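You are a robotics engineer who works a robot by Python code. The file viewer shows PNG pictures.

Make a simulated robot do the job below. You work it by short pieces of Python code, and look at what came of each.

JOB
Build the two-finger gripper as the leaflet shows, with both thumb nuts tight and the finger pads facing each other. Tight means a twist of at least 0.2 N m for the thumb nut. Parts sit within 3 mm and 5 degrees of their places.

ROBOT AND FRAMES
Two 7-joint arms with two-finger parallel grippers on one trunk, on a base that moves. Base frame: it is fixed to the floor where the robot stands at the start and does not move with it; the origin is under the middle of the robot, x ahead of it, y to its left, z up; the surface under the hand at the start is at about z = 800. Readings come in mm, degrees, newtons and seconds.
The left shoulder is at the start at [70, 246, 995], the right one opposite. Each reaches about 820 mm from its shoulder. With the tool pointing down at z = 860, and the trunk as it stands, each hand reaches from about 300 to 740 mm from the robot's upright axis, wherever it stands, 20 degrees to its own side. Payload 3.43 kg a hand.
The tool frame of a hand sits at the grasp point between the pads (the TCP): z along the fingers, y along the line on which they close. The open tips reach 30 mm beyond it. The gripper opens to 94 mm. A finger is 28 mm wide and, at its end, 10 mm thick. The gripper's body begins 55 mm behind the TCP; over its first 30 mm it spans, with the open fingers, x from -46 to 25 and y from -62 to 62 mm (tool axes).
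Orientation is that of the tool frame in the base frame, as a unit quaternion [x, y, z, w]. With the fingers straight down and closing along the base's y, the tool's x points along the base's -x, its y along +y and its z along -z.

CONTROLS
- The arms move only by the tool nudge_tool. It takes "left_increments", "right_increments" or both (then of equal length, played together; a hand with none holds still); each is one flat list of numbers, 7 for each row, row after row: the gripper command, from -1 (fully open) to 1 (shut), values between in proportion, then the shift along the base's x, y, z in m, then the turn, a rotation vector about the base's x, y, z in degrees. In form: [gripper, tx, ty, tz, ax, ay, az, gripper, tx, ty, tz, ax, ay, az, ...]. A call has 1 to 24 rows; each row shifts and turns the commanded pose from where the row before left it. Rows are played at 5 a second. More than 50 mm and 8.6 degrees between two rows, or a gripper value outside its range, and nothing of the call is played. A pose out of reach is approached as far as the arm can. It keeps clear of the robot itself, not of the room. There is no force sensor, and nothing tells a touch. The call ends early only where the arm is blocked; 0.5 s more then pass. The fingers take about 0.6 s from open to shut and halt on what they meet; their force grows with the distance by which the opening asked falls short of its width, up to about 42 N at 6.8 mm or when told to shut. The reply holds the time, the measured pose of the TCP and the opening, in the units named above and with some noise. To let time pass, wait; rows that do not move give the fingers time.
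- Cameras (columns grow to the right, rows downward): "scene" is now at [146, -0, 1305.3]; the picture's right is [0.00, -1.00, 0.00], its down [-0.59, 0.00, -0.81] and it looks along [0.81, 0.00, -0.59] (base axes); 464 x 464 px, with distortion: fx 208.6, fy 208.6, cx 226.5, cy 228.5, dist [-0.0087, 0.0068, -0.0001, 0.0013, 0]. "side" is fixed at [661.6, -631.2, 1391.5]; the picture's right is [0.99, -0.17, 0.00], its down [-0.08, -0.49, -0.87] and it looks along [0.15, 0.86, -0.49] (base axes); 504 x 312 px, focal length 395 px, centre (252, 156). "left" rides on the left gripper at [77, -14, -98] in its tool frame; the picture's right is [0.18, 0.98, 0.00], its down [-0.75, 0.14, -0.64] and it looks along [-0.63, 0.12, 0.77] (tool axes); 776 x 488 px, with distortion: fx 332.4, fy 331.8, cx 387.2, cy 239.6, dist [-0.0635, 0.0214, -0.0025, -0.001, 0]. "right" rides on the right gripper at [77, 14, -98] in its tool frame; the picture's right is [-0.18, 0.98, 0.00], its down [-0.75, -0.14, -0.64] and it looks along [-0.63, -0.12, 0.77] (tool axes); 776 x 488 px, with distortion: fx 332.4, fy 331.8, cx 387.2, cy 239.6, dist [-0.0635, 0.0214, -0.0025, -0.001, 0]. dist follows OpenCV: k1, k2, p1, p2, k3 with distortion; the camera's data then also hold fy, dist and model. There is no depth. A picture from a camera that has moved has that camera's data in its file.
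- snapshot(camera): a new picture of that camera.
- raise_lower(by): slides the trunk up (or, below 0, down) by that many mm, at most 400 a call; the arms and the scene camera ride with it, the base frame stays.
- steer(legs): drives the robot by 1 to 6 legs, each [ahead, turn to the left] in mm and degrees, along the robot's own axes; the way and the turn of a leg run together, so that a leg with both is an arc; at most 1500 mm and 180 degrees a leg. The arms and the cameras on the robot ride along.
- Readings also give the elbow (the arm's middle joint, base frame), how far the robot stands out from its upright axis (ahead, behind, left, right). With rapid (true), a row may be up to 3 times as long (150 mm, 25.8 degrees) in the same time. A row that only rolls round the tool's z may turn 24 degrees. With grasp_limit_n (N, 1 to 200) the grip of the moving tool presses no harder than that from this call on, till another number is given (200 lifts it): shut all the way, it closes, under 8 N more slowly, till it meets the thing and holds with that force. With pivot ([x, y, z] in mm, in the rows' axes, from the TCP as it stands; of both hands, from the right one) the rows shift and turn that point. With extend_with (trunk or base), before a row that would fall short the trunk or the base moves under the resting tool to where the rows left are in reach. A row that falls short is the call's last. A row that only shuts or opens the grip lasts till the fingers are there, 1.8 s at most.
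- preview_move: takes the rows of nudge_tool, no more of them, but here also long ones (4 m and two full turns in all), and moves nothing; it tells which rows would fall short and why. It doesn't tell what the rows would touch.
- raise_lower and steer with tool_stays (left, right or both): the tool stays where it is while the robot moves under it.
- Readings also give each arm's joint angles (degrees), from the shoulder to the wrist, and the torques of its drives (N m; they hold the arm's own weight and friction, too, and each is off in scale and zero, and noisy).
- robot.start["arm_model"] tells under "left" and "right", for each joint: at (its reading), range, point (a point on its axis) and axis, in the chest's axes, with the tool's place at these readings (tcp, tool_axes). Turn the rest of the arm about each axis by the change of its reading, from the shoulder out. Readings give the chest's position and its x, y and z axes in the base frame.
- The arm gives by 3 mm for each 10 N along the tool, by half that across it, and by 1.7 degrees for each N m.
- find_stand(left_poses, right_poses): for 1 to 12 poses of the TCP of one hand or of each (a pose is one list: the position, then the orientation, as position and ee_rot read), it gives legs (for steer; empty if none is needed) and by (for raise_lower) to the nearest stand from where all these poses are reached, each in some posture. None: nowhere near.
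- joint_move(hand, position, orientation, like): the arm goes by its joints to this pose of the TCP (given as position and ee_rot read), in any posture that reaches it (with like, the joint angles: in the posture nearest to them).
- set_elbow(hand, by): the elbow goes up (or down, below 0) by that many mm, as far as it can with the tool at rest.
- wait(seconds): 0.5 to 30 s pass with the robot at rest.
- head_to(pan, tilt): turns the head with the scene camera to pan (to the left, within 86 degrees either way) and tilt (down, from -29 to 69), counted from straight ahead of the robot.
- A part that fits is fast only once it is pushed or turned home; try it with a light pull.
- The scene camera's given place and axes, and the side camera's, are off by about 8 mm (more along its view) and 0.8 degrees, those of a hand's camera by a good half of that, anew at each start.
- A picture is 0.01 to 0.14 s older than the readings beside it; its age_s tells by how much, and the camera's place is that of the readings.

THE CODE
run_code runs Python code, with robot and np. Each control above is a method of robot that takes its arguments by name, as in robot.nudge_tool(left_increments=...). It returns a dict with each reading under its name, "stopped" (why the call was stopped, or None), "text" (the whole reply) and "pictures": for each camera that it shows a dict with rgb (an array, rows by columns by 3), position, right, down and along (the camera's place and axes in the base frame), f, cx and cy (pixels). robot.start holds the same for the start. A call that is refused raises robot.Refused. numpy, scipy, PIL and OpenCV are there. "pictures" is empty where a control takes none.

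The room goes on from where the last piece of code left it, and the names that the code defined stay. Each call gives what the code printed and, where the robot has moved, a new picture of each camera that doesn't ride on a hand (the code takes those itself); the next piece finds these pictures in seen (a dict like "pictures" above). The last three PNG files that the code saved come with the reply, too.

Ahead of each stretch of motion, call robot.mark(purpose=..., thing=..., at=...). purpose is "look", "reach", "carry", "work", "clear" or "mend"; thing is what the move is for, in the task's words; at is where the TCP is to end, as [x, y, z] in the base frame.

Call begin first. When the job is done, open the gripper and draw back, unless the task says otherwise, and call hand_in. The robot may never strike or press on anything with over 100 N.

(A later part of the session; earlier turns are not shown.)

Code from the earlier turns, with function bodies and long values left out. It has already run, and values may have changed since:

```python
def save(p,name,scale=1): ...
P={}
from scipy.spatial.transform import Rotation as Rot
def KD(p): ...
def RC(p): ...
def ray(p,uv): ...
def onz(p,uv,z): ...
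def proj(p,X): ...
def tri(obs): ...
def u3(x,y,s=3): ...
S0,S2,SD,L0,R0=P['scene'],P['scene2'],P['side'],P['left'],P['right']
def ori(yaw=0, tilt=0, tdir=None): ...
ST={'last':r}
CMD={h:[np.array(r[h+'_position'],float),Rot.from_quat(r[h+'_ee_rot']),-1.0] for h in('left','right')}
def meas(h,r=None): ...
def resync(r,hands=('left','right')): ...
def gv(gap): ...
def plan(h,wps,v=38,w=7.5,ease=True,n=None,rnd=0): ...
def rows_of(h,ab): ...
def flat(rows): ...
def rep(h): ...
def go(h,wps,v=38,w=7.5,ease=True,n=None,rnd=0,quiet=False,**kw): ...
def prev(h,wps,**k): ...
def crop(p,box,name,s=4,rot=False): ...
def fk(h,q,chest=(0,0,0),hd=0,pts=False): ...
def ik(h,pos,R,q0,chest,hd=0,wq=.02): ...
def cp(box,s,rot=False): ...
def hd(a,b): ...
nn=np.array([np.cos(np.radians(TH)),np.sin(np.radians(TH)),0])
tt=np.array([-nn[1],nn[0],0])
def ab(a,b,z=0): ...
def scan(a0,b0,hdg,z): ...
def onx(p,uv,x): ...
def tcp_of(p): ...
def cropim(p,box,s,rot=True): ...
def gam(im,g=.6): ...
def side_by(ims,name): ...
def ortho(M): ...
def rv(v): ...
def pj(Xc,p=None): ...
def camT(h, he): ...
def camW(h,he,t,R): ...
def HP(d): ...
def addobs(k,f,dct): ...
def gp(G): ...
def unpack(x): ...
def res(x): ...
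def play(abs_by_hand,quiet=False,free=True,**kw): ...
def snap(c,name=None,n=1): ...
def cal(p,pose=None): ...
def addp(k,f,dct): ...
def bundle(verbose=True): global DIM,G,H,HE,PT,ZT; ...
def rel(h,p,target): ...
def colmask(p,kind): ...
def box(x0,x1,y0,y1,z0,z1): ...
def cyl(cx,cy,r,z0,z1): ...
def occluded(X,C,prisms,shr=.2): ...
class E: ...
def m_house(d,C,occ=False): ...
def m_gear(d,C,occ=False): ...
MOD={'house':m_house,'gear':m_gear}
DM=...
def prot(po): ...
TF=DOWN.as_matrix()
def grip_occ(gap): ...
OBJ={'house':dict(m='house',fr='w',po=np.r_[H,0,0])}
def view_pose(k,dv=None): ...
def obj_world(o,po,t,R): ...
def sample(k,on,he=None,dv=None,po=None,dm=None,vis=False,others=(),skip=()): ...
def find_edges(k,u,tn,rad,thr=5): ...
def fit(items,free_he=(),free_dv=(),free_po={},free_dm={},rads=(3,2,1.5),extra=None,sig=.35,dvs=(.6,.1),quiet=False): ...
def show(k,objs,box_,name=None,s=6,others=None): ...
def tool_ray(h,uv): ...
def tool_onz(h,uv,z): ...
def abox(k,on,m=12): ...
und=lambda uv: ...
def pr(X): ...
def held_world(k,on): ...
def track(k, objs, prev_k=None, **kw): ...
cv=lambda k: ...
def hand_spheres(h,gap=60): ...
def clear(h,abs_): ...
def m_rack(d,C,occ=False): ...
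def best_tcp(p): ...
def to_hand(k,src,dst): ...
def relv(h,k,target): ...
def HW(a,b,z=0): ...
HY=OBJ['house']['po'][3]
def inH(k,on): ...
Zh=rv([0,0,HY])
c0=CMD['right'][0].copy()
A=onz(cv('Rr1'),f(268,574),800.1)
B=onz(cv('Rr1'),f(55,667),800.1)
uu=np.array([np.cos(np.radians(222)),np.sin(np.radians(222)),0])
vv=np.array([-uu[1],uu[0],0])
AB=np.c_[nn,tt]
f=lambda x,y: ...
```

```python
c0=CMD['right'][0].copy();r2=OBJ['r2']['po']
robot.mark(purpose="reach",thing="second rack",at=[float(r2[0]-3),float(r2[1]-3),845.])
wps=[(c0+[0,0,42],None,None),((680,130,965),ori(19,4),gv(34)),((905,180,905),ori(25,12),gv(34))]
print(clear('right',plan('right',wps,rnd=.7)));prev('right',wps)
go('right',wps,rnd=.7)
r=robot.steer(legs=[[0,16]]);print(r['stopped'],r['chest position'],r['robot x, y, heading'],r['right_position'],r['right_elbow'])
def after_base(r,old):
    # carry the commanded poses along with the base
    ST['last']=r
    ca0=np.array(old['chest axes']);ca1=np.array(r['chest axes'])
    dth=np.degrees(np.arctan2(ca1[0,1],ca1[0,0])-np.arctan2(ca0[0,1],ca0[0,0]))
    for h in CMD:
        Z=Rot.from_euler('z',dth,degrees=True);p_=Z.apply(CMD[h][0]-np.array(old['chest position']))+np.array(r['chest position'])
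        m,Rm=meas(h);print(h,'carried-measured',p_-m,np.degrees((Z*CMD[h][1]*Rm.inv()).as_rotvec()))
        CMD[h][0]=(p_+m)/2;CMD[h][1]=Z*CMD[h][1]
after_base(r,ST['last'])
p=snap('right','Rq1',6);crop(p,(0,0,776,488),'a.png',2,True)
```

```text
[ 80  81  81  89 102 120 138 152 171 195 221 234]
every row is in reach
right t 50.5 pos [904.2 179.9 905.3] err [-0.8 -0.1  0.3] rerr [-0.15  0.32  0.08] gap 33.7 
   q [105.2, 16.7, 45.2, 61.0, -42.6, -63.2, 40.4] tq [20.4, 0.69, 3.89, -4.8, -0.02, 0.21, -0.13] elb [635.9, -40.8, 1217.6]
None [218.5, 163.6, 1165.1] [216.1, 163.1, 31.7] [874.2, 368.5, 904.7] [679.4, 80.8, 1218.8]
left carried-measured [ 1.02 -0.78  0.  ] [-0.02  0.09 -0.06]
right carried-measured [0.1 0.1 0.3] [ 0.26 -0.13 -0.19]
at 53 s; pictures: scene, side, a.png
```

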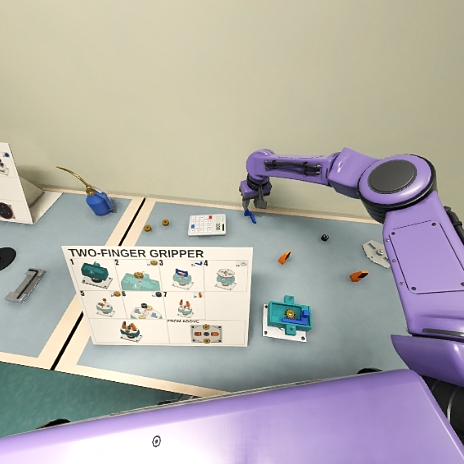

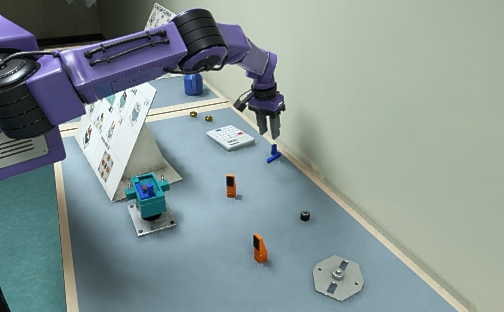

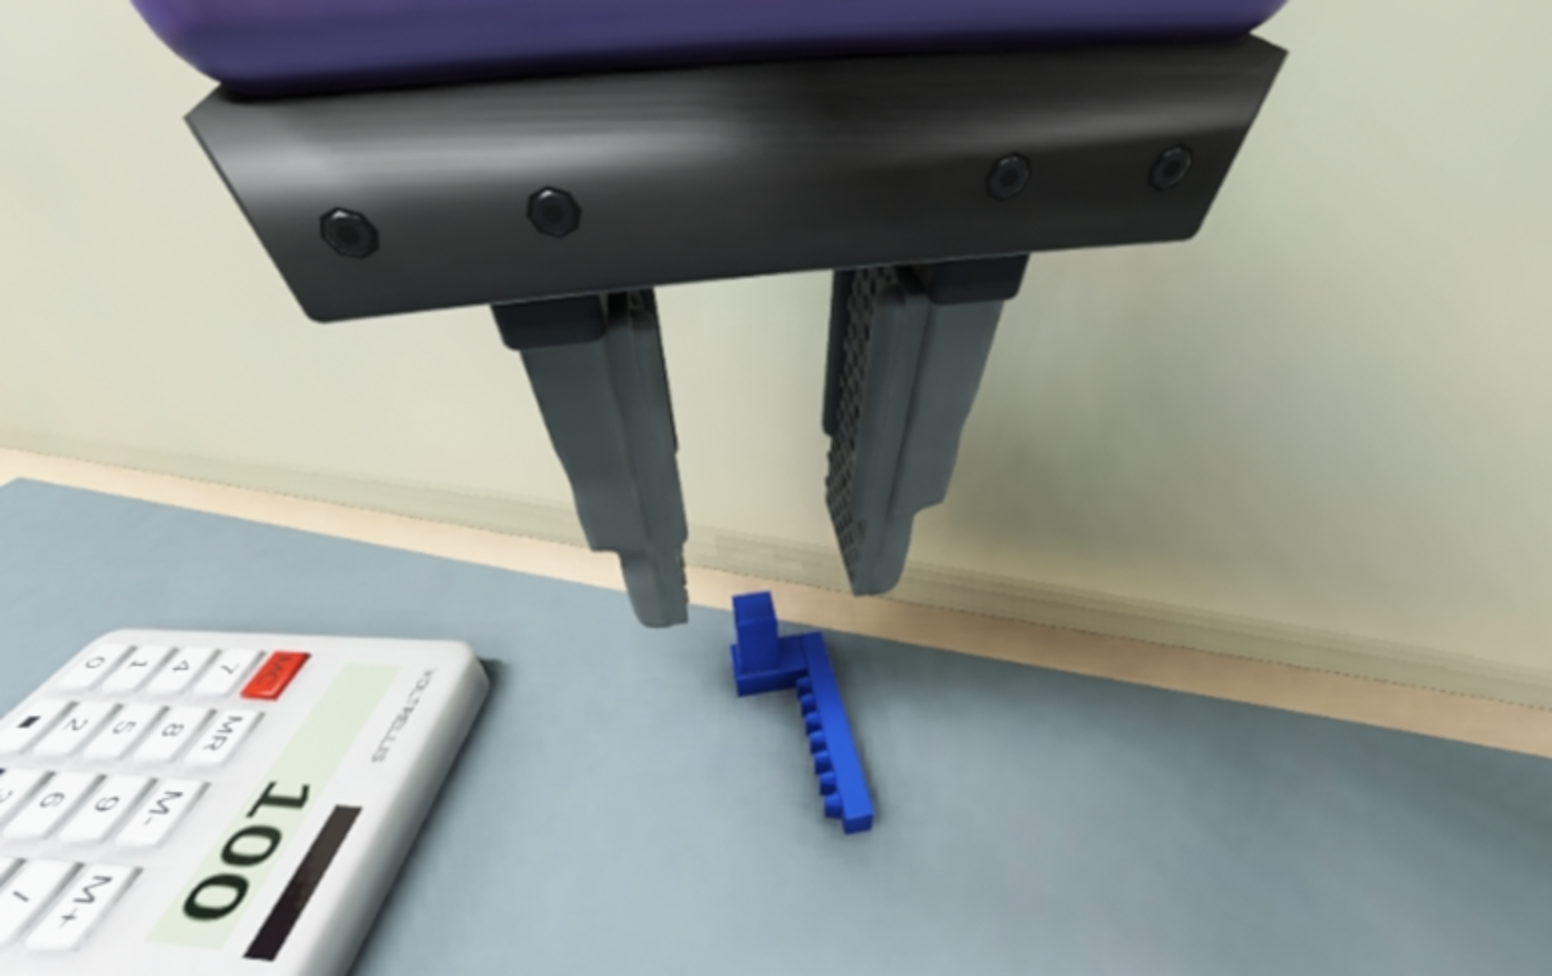

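```python
fit([('Rq1','r2')],free_po={'r2':[5,5,0,3,0,0]},rads=(5,3,2,1.3))
show('Rq1',['r2'],abox('Rq1','r2',10),'a.png',7)
po=OBJ['r2']['po'];Rg=ori(po[3]-180,12)
tcp=po[:3]+[0,0,23.6]-Rg.apply([0,0,22]);tg=relv('right','Rq1',tcp);print(tcp,tg)
wps=[(tg-Rg.apply([0,0,28]),Rg,None),(tg,None,None)]
prev('right',wps)
```

```text
Rq1 r2 125 med|e| 0.2 dv None
r2 [895.5  388.56 800.1  220.77   0.     0.  ]
[892.04 385.57 845.22] [893.1  385.76 845.49]
every row is in reach
at 53 s; pictures: scene, side, a.png
```

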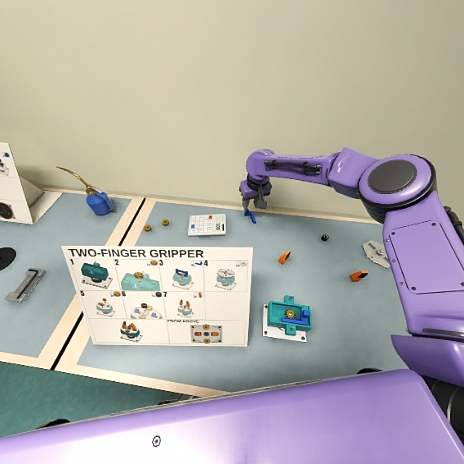

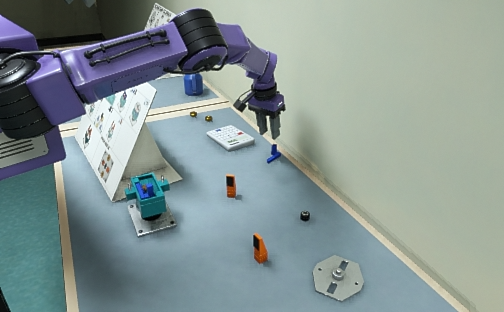

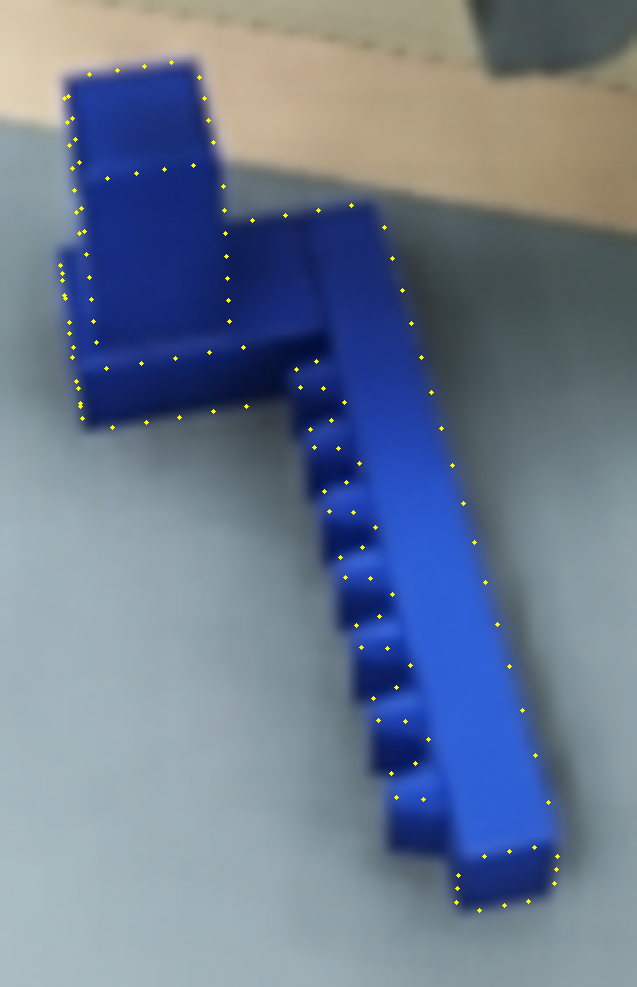

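```python
go('right',wps,v=12,rnd=.7)
snap('right','Rq2',5);fit([('Rq2','r2')],free_dv=['Rq2'],dvs=(1.5,.12),rads=(4,2,1.3));print(to_hand('Rq2','r2','r2H'))
ok=abs(OBJ['r2H']['po'][1])<2 and colmask(P['Rq2'],'blue')[190:260,360:420].sum()>800
ims=[show('Rq2',['r2'],(290,40,460,290),None,4)]
if ok:
    go('right',[(None,None,1)],n=1)
    snap('right','Rq3',5);OBJ['r2H']['po'][1]=0.2;fit([('Rq3','r2H')],free_po={'r2H':[2,2,.3,2,.3,.3]},rads=(3,2,1.3))
    ims.append(show('Rq3',['r2H'],(290,40,460,290),None,4))
side_by(ims,'a.png')
```

```text
right t 54.4 pos [890.9 385.6 845.7] err [-2.2  -0.16  0.21] rerr [-0.25  0.13  0.32] gap 33.7 
   q [93.0, 9.4, 46.0, 43.1, -40.2, -62.2, 33.0] tq [20.73, 0.14, 2.68, -4.89, -0.05, 0.21, -0.16] elb [667.5, 118.8, 1161.2]
Rq2 r2 116 med|e| 0.38 dv [-0.86 -0.58 -0.13  0.04  0.09  0.03]
[ -3.54  -0.78 -45.19 179.63   0.1  -11.7 ]
right t 54.9 pos [890.9 385.8 845.6] err [-2.2   0.04  0.11] rerr [-0.25  0.13  0.32] gap 10.7 
   q [93.0, 9.3, 46.0, 43.0, -40.2, -62.2, 33.0] tq [20.08, 0.34, 2.87, -5.05, 0.03, 0.13, -0.19] elb [667.5, 118.8, 1161.2]
Rq3 r2H 66 med|e| 0.26 dv None
r2H [ -3.6   -0.08 -45.12 180.05  -0.26 -11.94]
at 55 s; pictures: scene, side, a.png
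```

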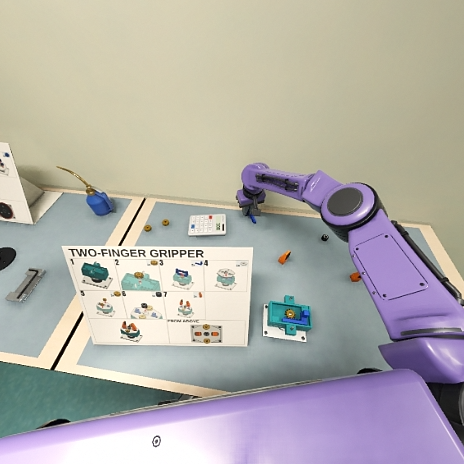

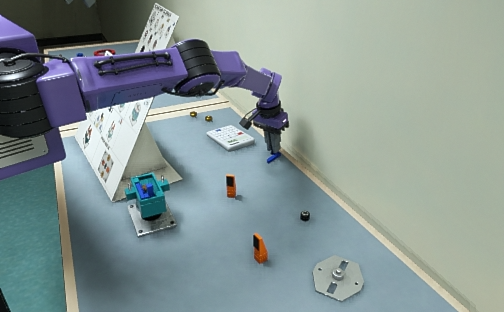

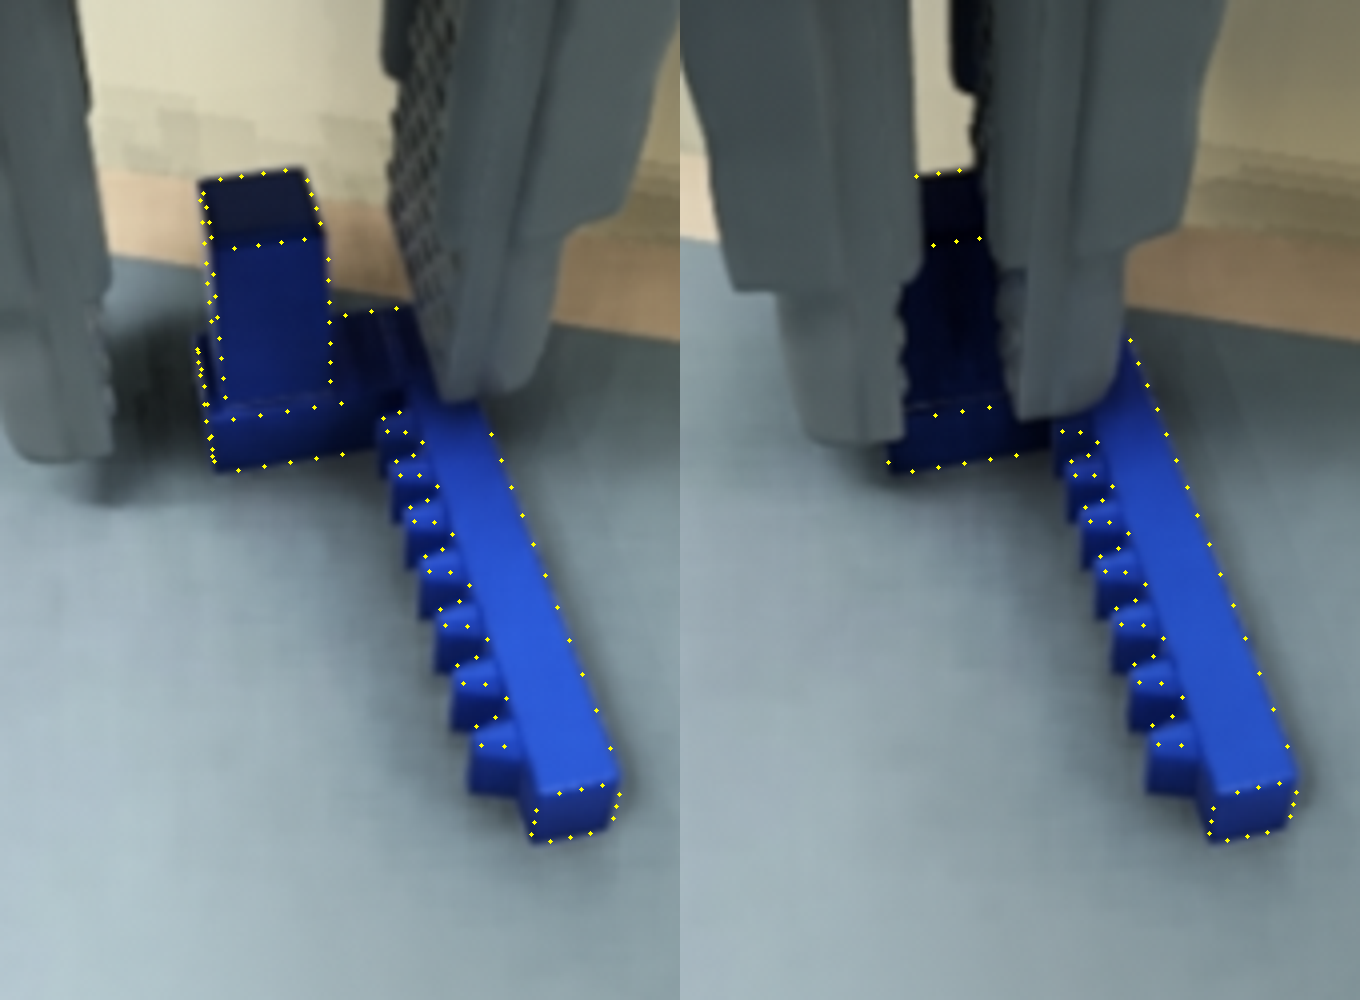

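```python
def hand_for(on,a,b,z,yaw):
    po=OBJ[on]['po'];Rh=rv([0,0,HY+yaw])@prot(po).T
    return HW(a,b,z)-Rh@po[:3],Rot.from_matrix(Rh@TF.T)
robot.mark(purpose="carry",thing="second rack",at=[float(x) for x in hand_for('r2H',0,33.8,-9.5,-90)[0]])
c0=CMD['right'][0].copy()
go('right',[(c0+[-6,-5,30],None,None),((845,325,935),None,None)],rnd=.7,v=32)
r=robot.steer(legs=[[0,-16]]);print(r['stopped'],r['chest position'],r['robot x, y, heading'],r['right_position'],r['right_elbow']);after_base(r,ST['last'])
tp,tR=hand_for('r2H',0,33.8,8,-90);tp=tp+[1.2,0,0];print(tp,tR.as_quat(),ori(106.1,12).as_quat())
wps=[((700,140,975),ori(70,12),None),(tp+[25,0,36],tR,None),(tp+[0,0,22],None,None),(tp,None,None)]
print(clear('right',plan('right',wps,rnd=.6,v=32)));pv=prev('right',wps,v=32)
if 'every row' in pv['text']:
    go('right',wps,rnd=.6,v=32)
    snap('right','Rh10',6);track('Rh10',('r2H','gear','r1'),rads=(5,3,2,1.5))
    print('rack in housing',inH('Rh10','r2H'),view_pose('Rh10')[0]-CMD['right'][0])
    show('Rh10',['house','r2H','gear','r1'],(230,0,530,290),'a.png',5)
```

```text
right t 56.5 pos [842.7 325.3 935.8] err [-2.3  0.3  0.8] rerr [-0.25  0.13  0.32] gap 10.7 
   q [117.1, 24.8, 40.0, 80.7, -46.1, -59.2, 45.6] tq [18.37, 0.25, 4.97, -4.62, 0.09, 0.03, -0.21] elb [676.6, 35.6, 1266.1]
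None [218.2, 164.1, 1165.6] [218.1, 161.6, 15.6] [865.0, 147.7, 935.2] [620.8, -85.8, 1269.1]
left carried-measured [-0.49 -0.91  1.6 ] [0.14 0.04 0.  ]
right carried-measured [-0.04 -0.53 -0.2 ] [ 0.31 -0.18  0.26]
[538.31 168.12 941.08] [ 0.79 -0.6  -0.08 -0.06] [-0.79  0.6   0.08  0.06]
[210 199 178 158 141 128 117 106  94  78  67  63  60  56]
every row is in reach
right t 61.7 pos [537.4 168.4 940.3] err [-0.91  0.28 -0.78] rerr [-0.17 -0.11 -0.38] gap 10.7 
   q [126.9, 38.2, 49.3, 140.0, -67.6, -55.1, 13.8] tq [10.38, 0.03, 4.2, -1.7, 0.01, 0.24, -0.15] elb [593.4, -158.1, 1297.0]
Rh10 house 130 med|e| 0.33 dv [-1.03 -0.47  0.27  0.09  0.08 -0.09]
rack in housing [ -0.83  33.98   7.97 -90.43  -0.03  -0.03] [-2.12 -0.05 -0.03]
at 62 s; pictures: scene, side, a.png
```

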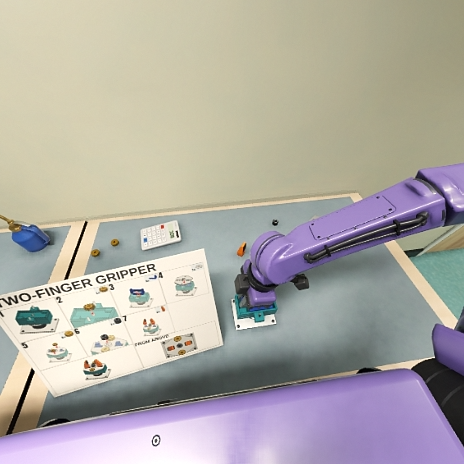

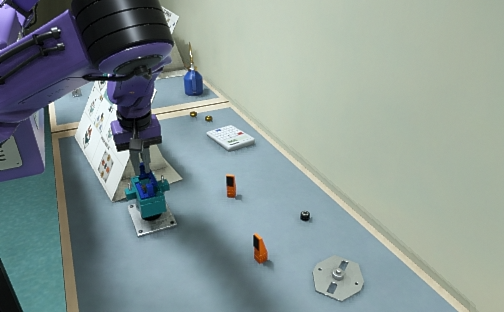

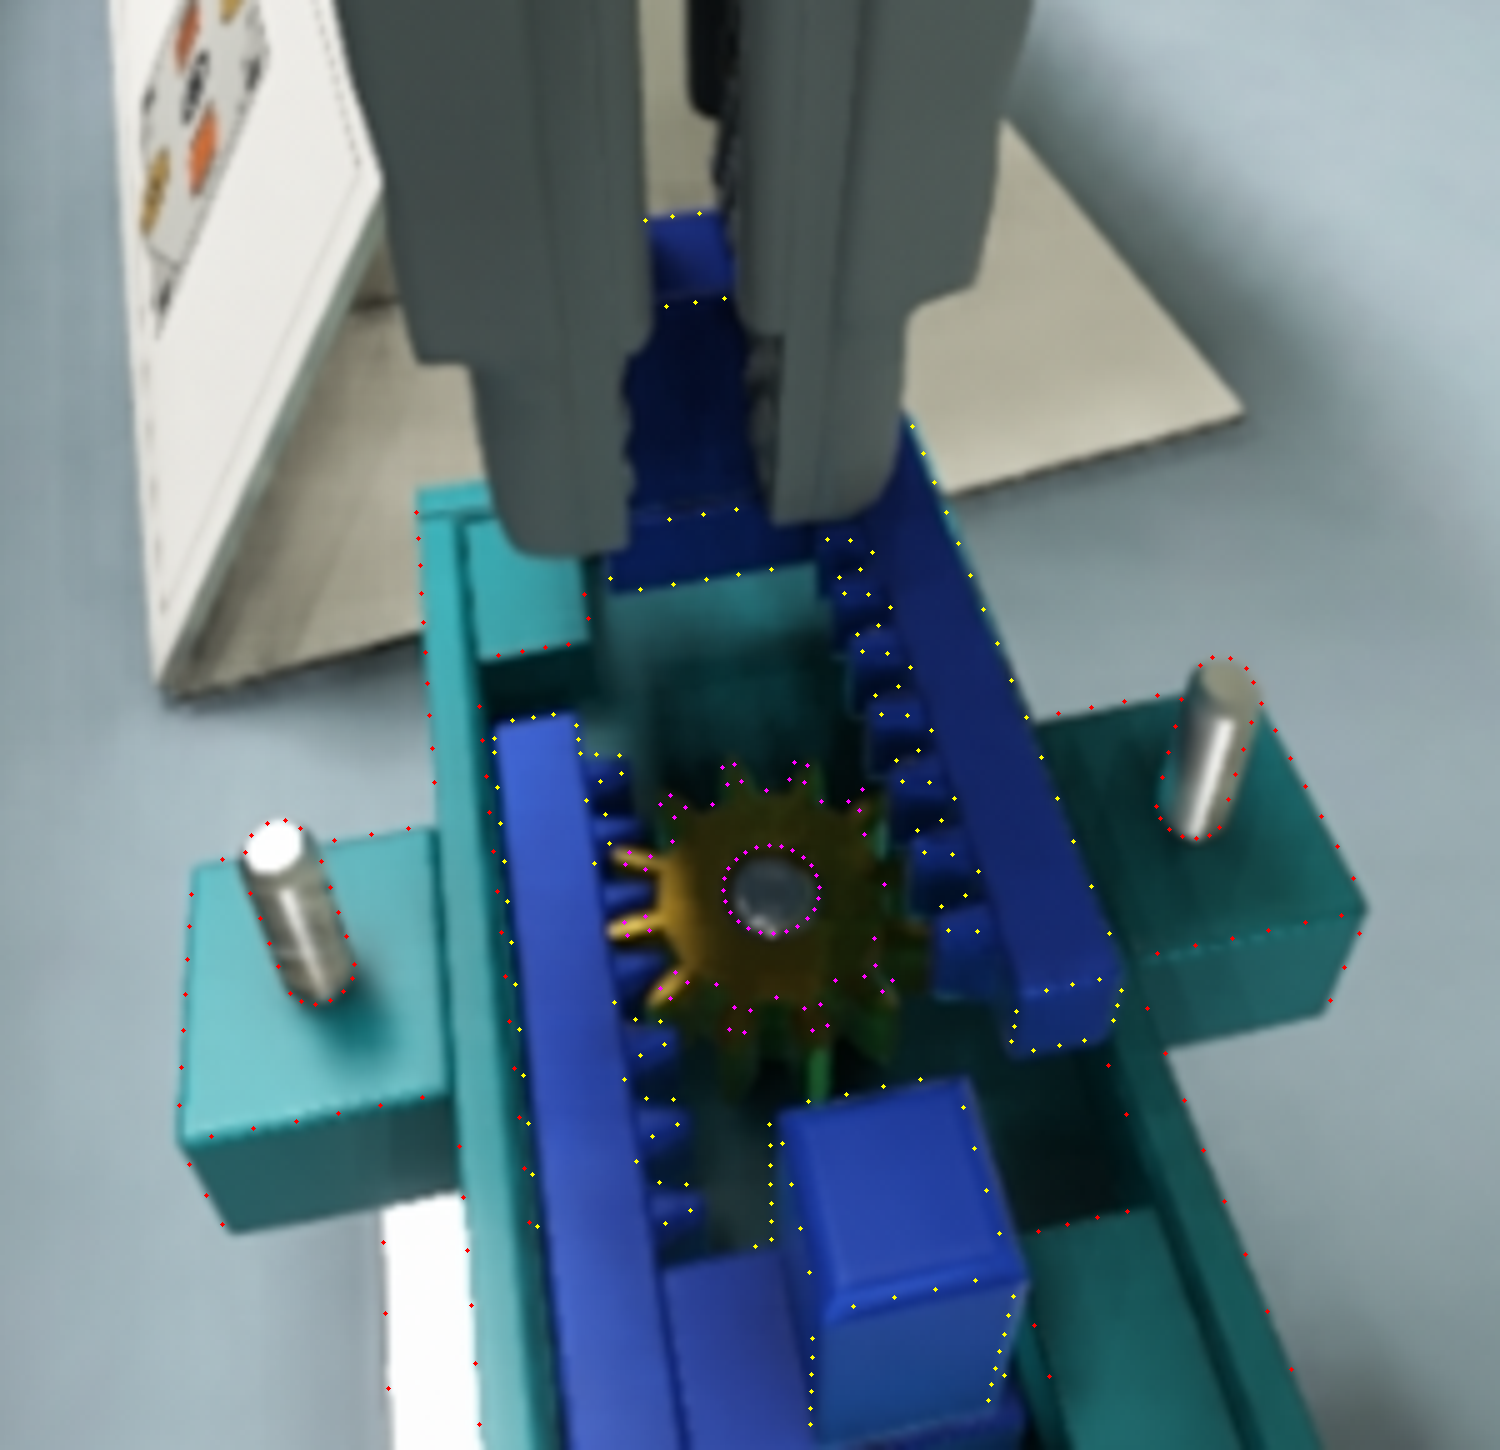

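```python
fit([(k,'r1',('gear',),('bot','vert','ptop','teeth')) for k in('Rh9','Rh10')],free_po={'r1':[2,2,1,2,0,0]},rads=(3,1.5,1.3));print(inH('Rh10','r1'))
fit([('Rh10','r2H',(),('ptop',))],free_po={'r2H':[1,1,.2,1,.2,.2]},rads=(1.5,1.3));e=inH('Rh10','r2H');print(e)
def corr(h,k,on,a,b,z,yaw,tilt=False):
    # command that takes the held part from where view k shows it to the given place in the housing
    e=inH(k,on);Ro,to=held_world(k,on);t,R=view_pose(k)
    dy=(yaw-e[3]+180)%360-180 if yaw is not None else 0
    dR=rv([0,0,dy])
    if tilt: dR=dR@rv(-(rv([0,0,HY])@np.r_[e[4:6],0]))
    t2=HW(a,b,z)+dR@(t-to)
    c,cR=P[k]['cmd0'];return c+t2-t,Rot.from_matrix(dR)*cR
tp,tR=corr('right','Rh10','r2H',-.1,33.8,1.0,-90)
go('right',[(tp,tR,None)],v=3.5)
snap('right','Rh11',6);track('Rh11',('r2H','gear','r1'))
print('rack in housing',inH('Rh11','r2H'),view_pose('Rh11')[0]-CMD['right'][0])
im=show('Rh11',['house','r2H','gear','r1'],(250,50,480,250),None,6);gam(im,.7).save('a.png')
```

```text
Rh9 r1 53 med|e| 0.19 dv [-0.78 -0.01  0.68 -0.06  0.21 -0.01]
Rh10 r1 45 med|e| 0.42 dv [-1.03 -0.47  0.27  0.09  0.08 -0.09]
r1 [555.26 109.07 879.   105.91   0.     0.  ]
[  0.77 -33.79  -9.19  89.81   0.     0.  ]
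Rh10 r2H 57 med|e| 0.3 dv [-1.03 -0.47  0.27  0.09  0.08 -0.09]
r2H [ -3.81  -0.25 -44.95 180.02  -0.32 -11.63]
[ -0.67  33.73   8.1  -90.45   0.28   0.03]
right t 62.9 pos [537.7 169.1 934.2] err [-1.18  0.75  0.22] rerr [-0.15 -0.17 -0.26] gap 10.7 
   q [125.8, 37.5, 48.7, 139.5, -69.3, -54.3, 13.7] tq [10.45, -0.28, 4.19, -1.97, 0.0, 0.26, -0.14] elb [595.3, -147.5, 1295.9]
Rh11 house 138 med|e| 0.3 dv [-0.9   0.15  0.01  0.11  0.02 -0.14]
rack in housing [  0.05  34.01   0.6  -89.93   0.2   -0.07] [-2.13  0.23 -0.42]
at 63 s; pictures: scene, side, a.png
```

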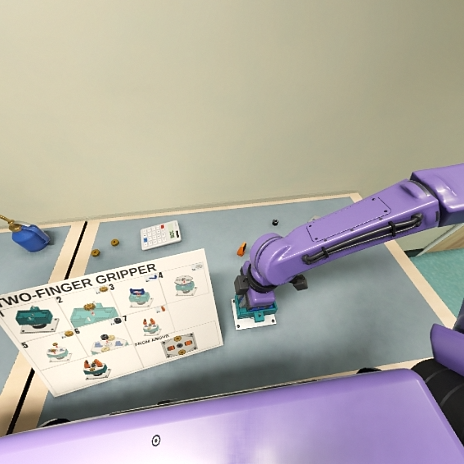

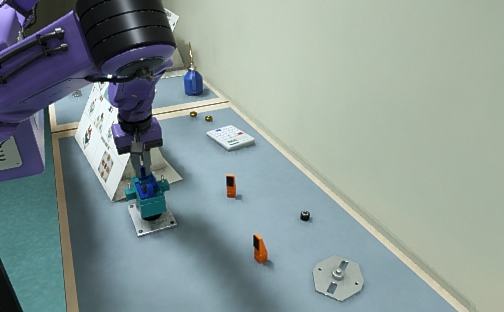

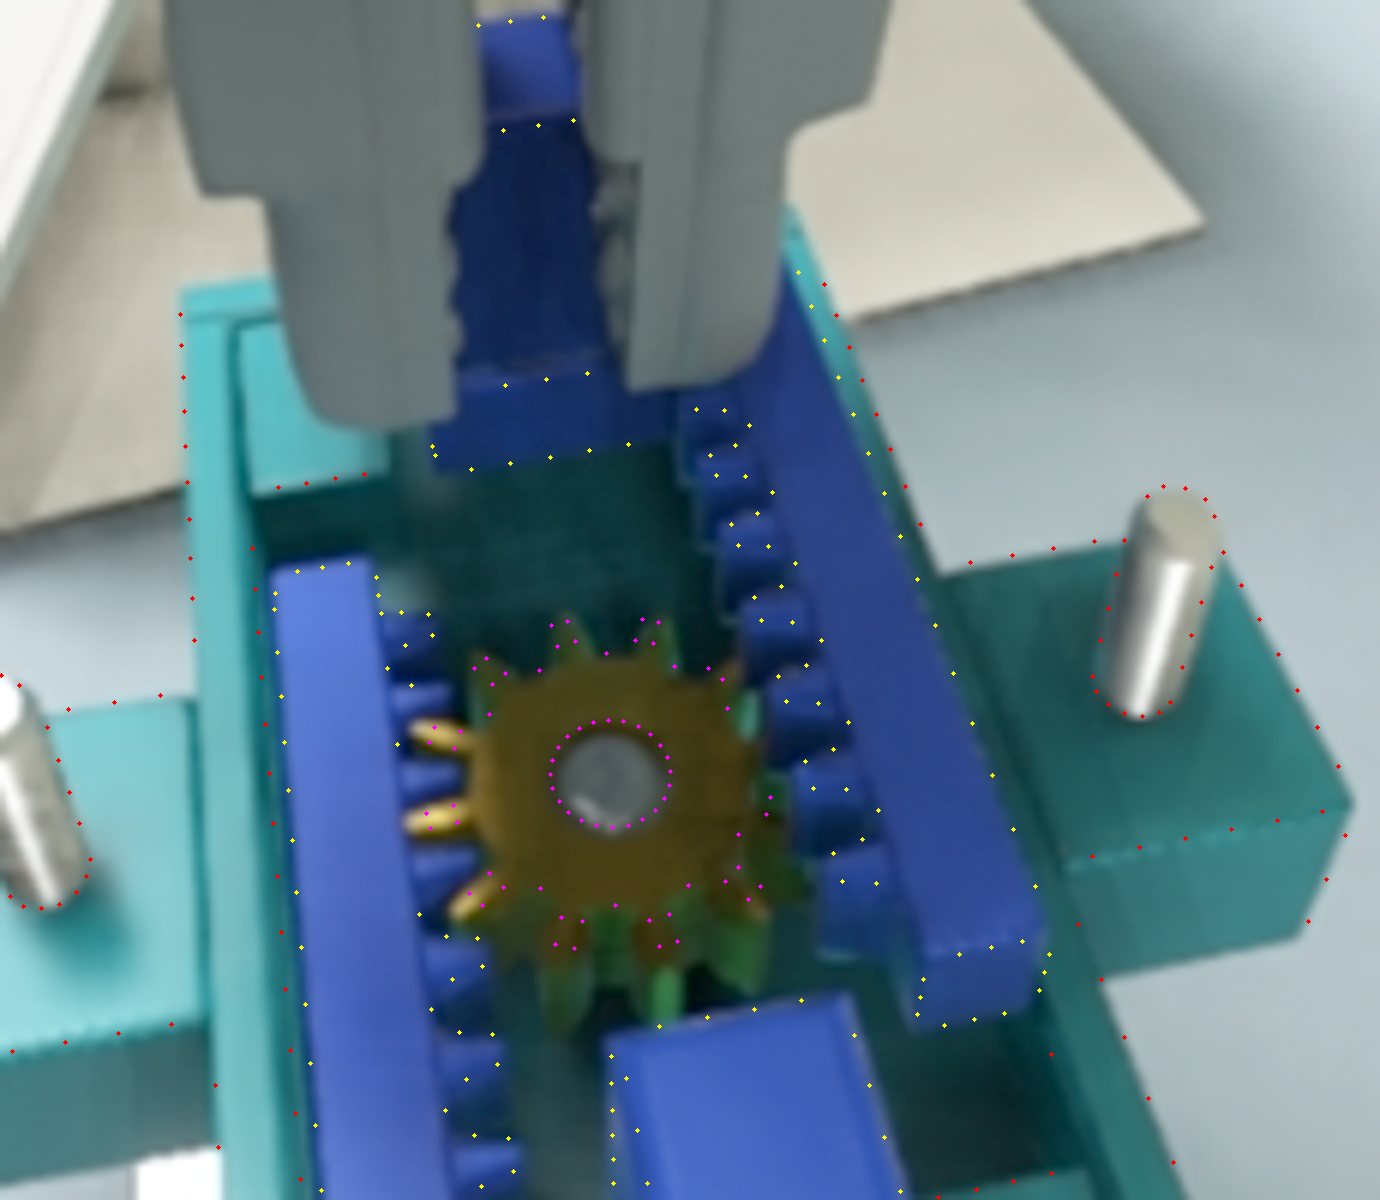

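```python
tp,tR=corr('right','Rh11','r2H',-.35,33.9,-10.5,-90)
c0=CMD['right'][0].copy()
go('right',[(np.r_[tp[:2],c0[2]-.6],tR,None),(tp,None,None)],v=2.8)
snap('right','Rh12',6);P['Rh12']['loaded']=1;track('Rh12',('r2H','gear','r1'))
fit([('Rh12','r2H',('house',),('ptop','bot'))],free_po={'r2H':[1,1,.2,1,.2,.5]},rads=(1.5,1.3))
print('rack in housing',inH('Rh12','r2H'),view_pose('Rh12')[0]-CMD['right'][0])
im=show('Rh12',['house','r2H','gear','r1'],(250,50,480,250),None,6);gam(im,.7).save('a.png')
```

```text
right t 64.3 pos [537.2 167.8 923.5] err [-1.32 -0.33  0.62] rerr [-0.15 -0.17 -0.19] gap 10.7 
   q [124.6, 36.7, 47.6, 139.2, -72.0, -52.9, 14.5] tq [10.95, 0.5, 4.16, -1.38, -0.01, 0.23, -0.2] elb [599.2, -150.0, 1288.0]
Rh12 house 147 med|e| 0.3 dv [ 0.27 -0.01 -0.16  0.18  0.1  -0.11]
Rh12 r2H 54 med|e| 0.45 dv [ 0.27 -0.01 -0.16  0.18  0.1  -0.11]
r2H [ -3.52  -0.28 -45.08 179.83  -0.3  -11.31]
rack in housing [ -0.43  33.92  -9.32 -90.15   0.64   0.02] [-2.06 -0.15  0.82]
at 64 s; pictures: scene, side, a.png
```

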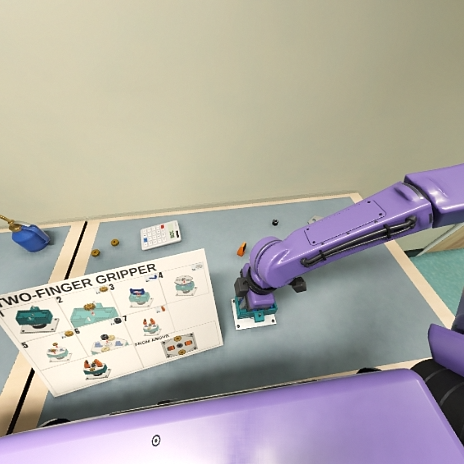

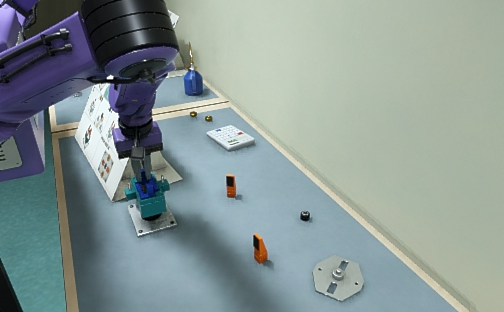

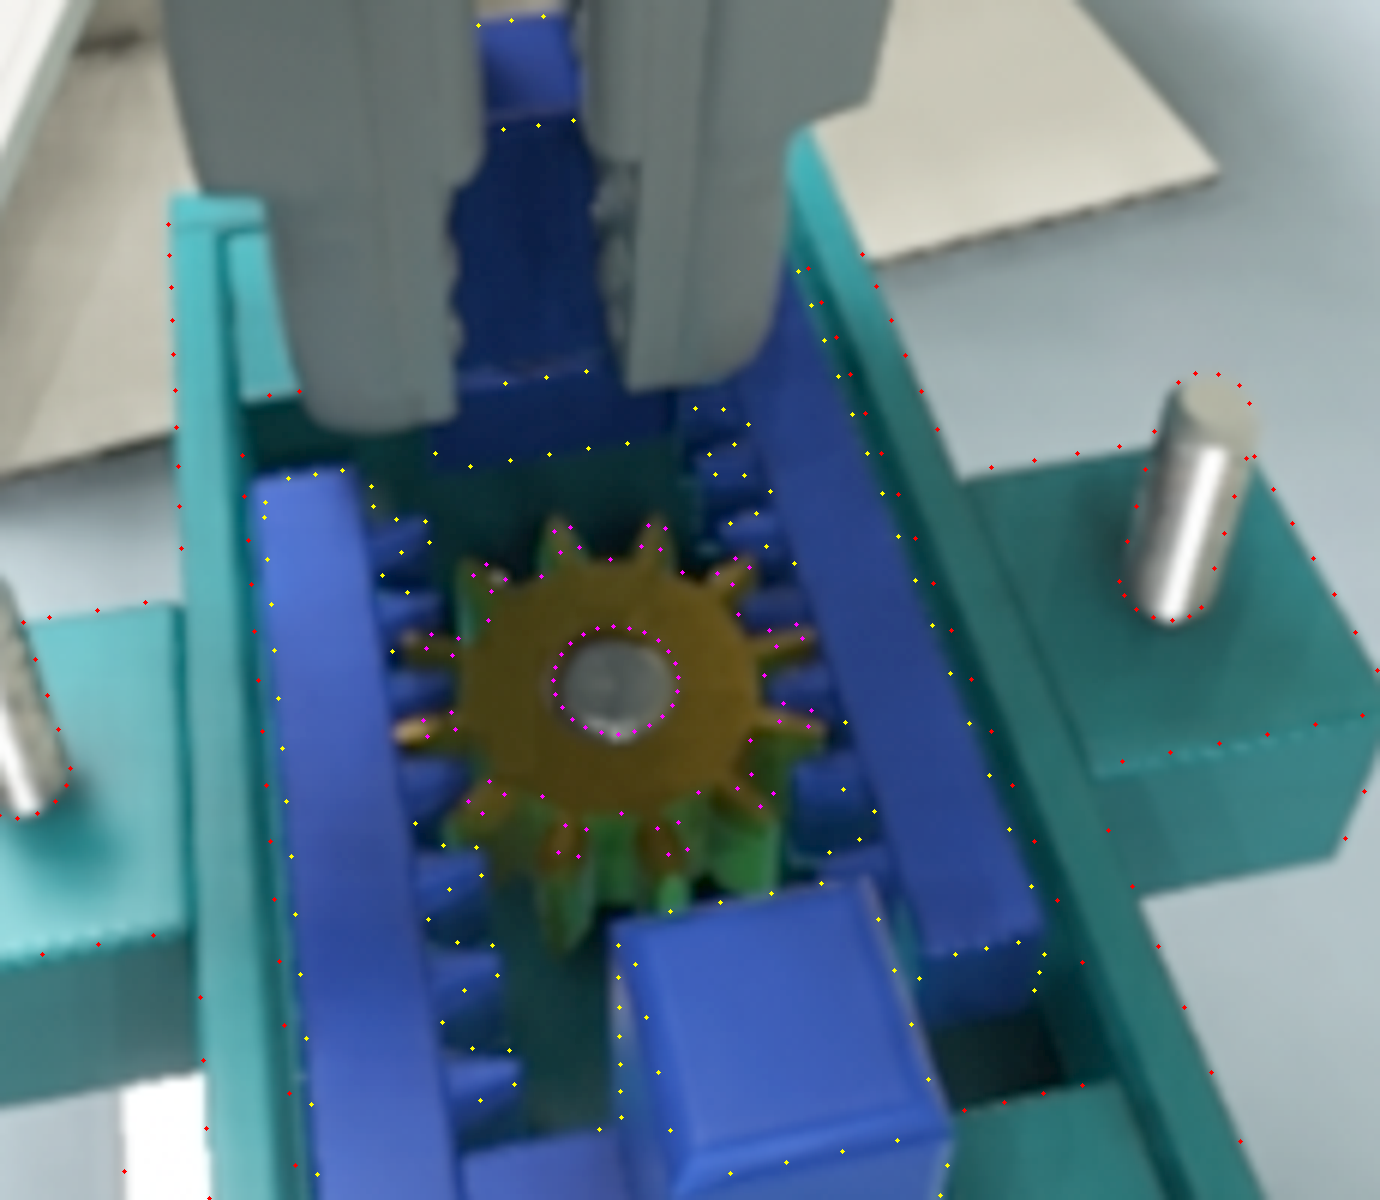

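```python
c0=CMD['right'][0].copy()
robot.mark(purpose="clear",thing="second rack",at=[float(x) for x in c0+[0,-10,50]])
go('right',[(None,None,gv(28))],n=1)
snap('right','Rh13',6)
def m_cover(d,C,occ=False):
    cx,cy,ex,ey,t,hx,hr,s0,s1,sw,br,bh,gr,gh=[d[k] for k in 'cx cy ex ey t hx hr s0 s1 sw br bh gr gh'.split()]
    poly=np.array([[cx,ey],[ex,cy],[-ex,cy],[-cx,ey],[-cx,-ey],[-ex,-cy],[ex,-cy],[cx,-ey]])
    if occ: return [(poly,0,t),cyl(0,0,br,t-1,bh-.3),cyl(0,0,gr,bh-1,gh-.5)]
    e=E(C)
    for a,b in zip(poly,np.roll(poly,-1,0)):
        n=int(np.hypot(*(np.array([[47.5,12],[27,52]])[0]*0+np.round(a-b,-1)))/4) if False else 8
        e.seg((*a,t),(*b,t),n,.1,'top');e.seg((*a,0),(*b,0),n,.1,'bot')
    for s in(1,-1):
        e.circ(s*hx,0,t,hr,14,'hole')
        for q in(1,-1): e.seg((q*sw,s*s0,t),(q*sw,s*s1,t),7,.1,'slot')
        for y in(s0,s1): e.seg((-sw,s*y,t),(sw,s*y,t),4,.2,'slot')
    e.circ(0,0,t,br,11,'boss',1);e.circ(0,0,bh-.3,br-.2,16,'bosstop');e.sil(0,0,br,t,bh,3,'boss')
    e.circ(0,0,gh-.4,gr-.3,7,'spig',-1);e.circ(0,0,bh,gr,7,'spig',1);e.sil(0,0,gr,bh,gh-.5,2,'spig')
    return e
MOD['cover']=m_cover
DM['cover']=dict(cx=47.5,cy=52,ex=26.7,ey=11.8,t=3,hx=36.8,hr=3.3,s0=18,s1=45,sw=6.8,br=10.5,bh=14,gr=4.5,gh=20)
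f=cp((0,0,776,488),2,True)
p=cv('Rg4');A=onz(p,f(1277,677),803.1)
pts=[onz(p,f(*uv),803.1) for uv in[(1309,534),(1349,536),(1398,613),(1355,612),(1441,759),(1494,761),(1238,515),(1396,520),(1217,634),(1253,723),(1451,924)]]
ctr=tri([(p,f(1475,650)),(cv('Rtrunk'),f(1503,733))]);print(ctr)
yaw=np.degrees(np.arctan2(*(ctr[0]-A)[1::-1]));print(yaw,np.linalg.norm((ctr[0]-A)[:2]))
print([(rv([0,0,-yaw])@(q-ctr[0]))[:2] for q in pts])
OBJ['cover']=dict(m='cover',fr='w',po=np.array([ctr[0][0],ctr[0][1],800.1,yaw,0,0]))
side_by([show('Rg4',['cover'],(0,10,180,240),None,5),show('Rtrunk',['cover'],(0,60,85,165),None,6)],'a.png')
```

```text
right t 64.8 pos [537.4 168.  923.4] err [-1.12 -0.13  0.52] rerr [-0.15 -0.17 -0.19] gap 27.6 
   q [124.6, 36.7, 47.6, 139.2, -72.1, -52.9, 14.6] tq [10.78, -0.19, 4.44, -1.63, 0.12, 0.15, -0.22] elb [599.2, -150.0, 1288.0]
(array([ 910.91, -111.67,  822.75]), array([0., 0.]))
-41.11037045805083 34.3663670384493
[array([-5.1 , 47.62]), array([ 7.18, 47.84]), array([ 8.07, 21.55]), array([-4.14, 20.99]), array([ -3.05, -18.51]), array([  9.39, -18.04]), array([-24.58,  53.32]), array([25.5 , 55.43]), array([-45.83,  11.44]), array([-45.32, -12.6 ]), array([-20.65, -52.39])]
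at 65 s; pictures: scene, side, a.png
```

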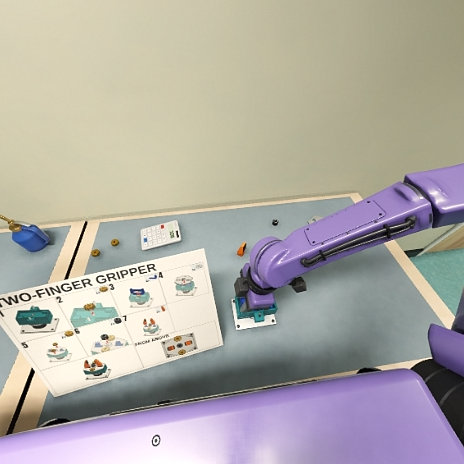

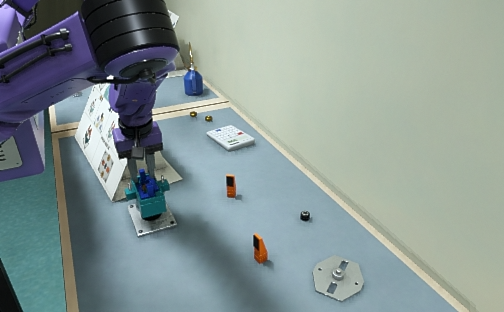

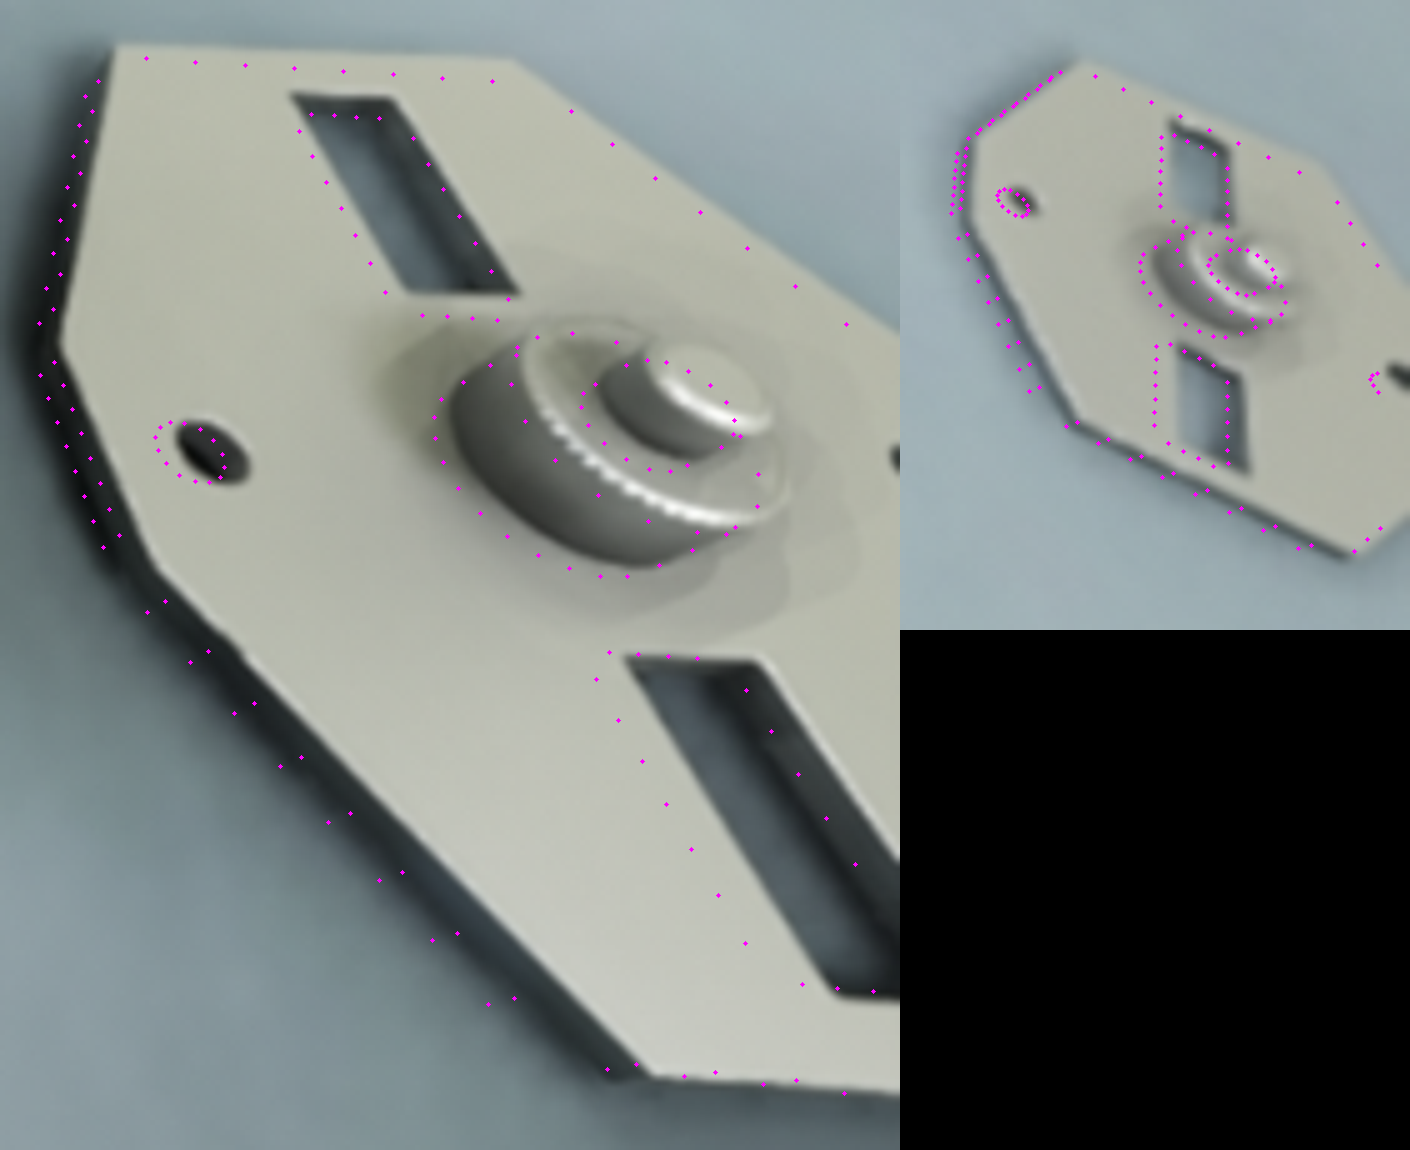

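```python
OBJ['cover']['po']=np.array([913.2,-112.3,800.1,-39.8,0,0]);DM['cover'].update(s0=19.7,s1=46.3,sw=6.2,br=10,hr=3.2,bh=15,gh=22,ex=25.5,cy=52.5,t=3.3)
fit([(k,'cover',(),('spig','bosstop')) for k in('Rg4','Rtrunk')],free_po={'cover':[3,3,0,2,0,0]},free_dm={'cover':['cx','cy','ex','ey','t','s0','s1','sw']},rads=(3,2,1.3))
po=OBJ['cover']['po'];c0=CMD['right'][0].copy()
robot.mark(purpose="reach",thing="cover",at=[float(po[0]),float(po[1]),836.])
wps=[(c0+[2,-6,48],None,None),((700,60,975),ori(80,4),gv(44)),((po[0]-25,po[1]+15,915),ori(po[3]+93),None),((po[0]+1.5,po[1],880),ori(po[3]+90),gv(44))]
print(clear('right',plan('right',wps,rnd=.7)));pv=prev('right',wps)
go('right',wps,rnd=.7)
snap('right','Rc1',6)
fit([('Rc1','cover',(),('spig','bosstop'))],free_po={'cover':[3,3,0,2,0,0]},rads=(4,3,2,1.3))
show('Rc1',['cover'],(260,20,520,290),'a.png',5)
```

```text
Rg4 cover 123 med|e| 0.19 dv [-1.03 -0.55 -0.35 -0.02  0.01  0.06]
Rtrunk cover 153 med|e| 0.28 dv [ 0.15 -0.46  0.45  0.02 -0.04  0.06]
cover [ 912.72 -111.71  800.1   -39.05    0.      0.  ]
cover {'cx': 47.92, 'cy': 52.76, 'ex': 24.97, 'ey': 12.05, 't': 4.21, 'hx': 36.8, 'hr': 3.2, 's0': 19.52, 's1': 45.91, 'sw': 6.47, 'br': 10, 'bh': 15, 'gr': 4.5, 'gh': 22}
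[ 59  72  87 108 134 163 190 217 247 278 310 342 375 407 432 440]
every row is in reach
right t 68.5 pos [ 912.5 -110.3  880.4] err [-1.72  1.41  0.4 ] rerr [-0.46  0.16 -0.12] gap 43.7 
   q [106.3, 44.0, 38.2, 59.2, -35.5, -75.5, -12.1] tq [17.39, -1.65, 4.14, -4.29, 0.05, 0.01, -0.23] elb [609.3, -178.4, 1202.6]
Rc1 cover 151 med|e| 0.2 dv None
cover [ 913.73 -112.36  800.1   -38.98    0.      0.  ]
at 69 s; pictures: scene, side, a.png
```

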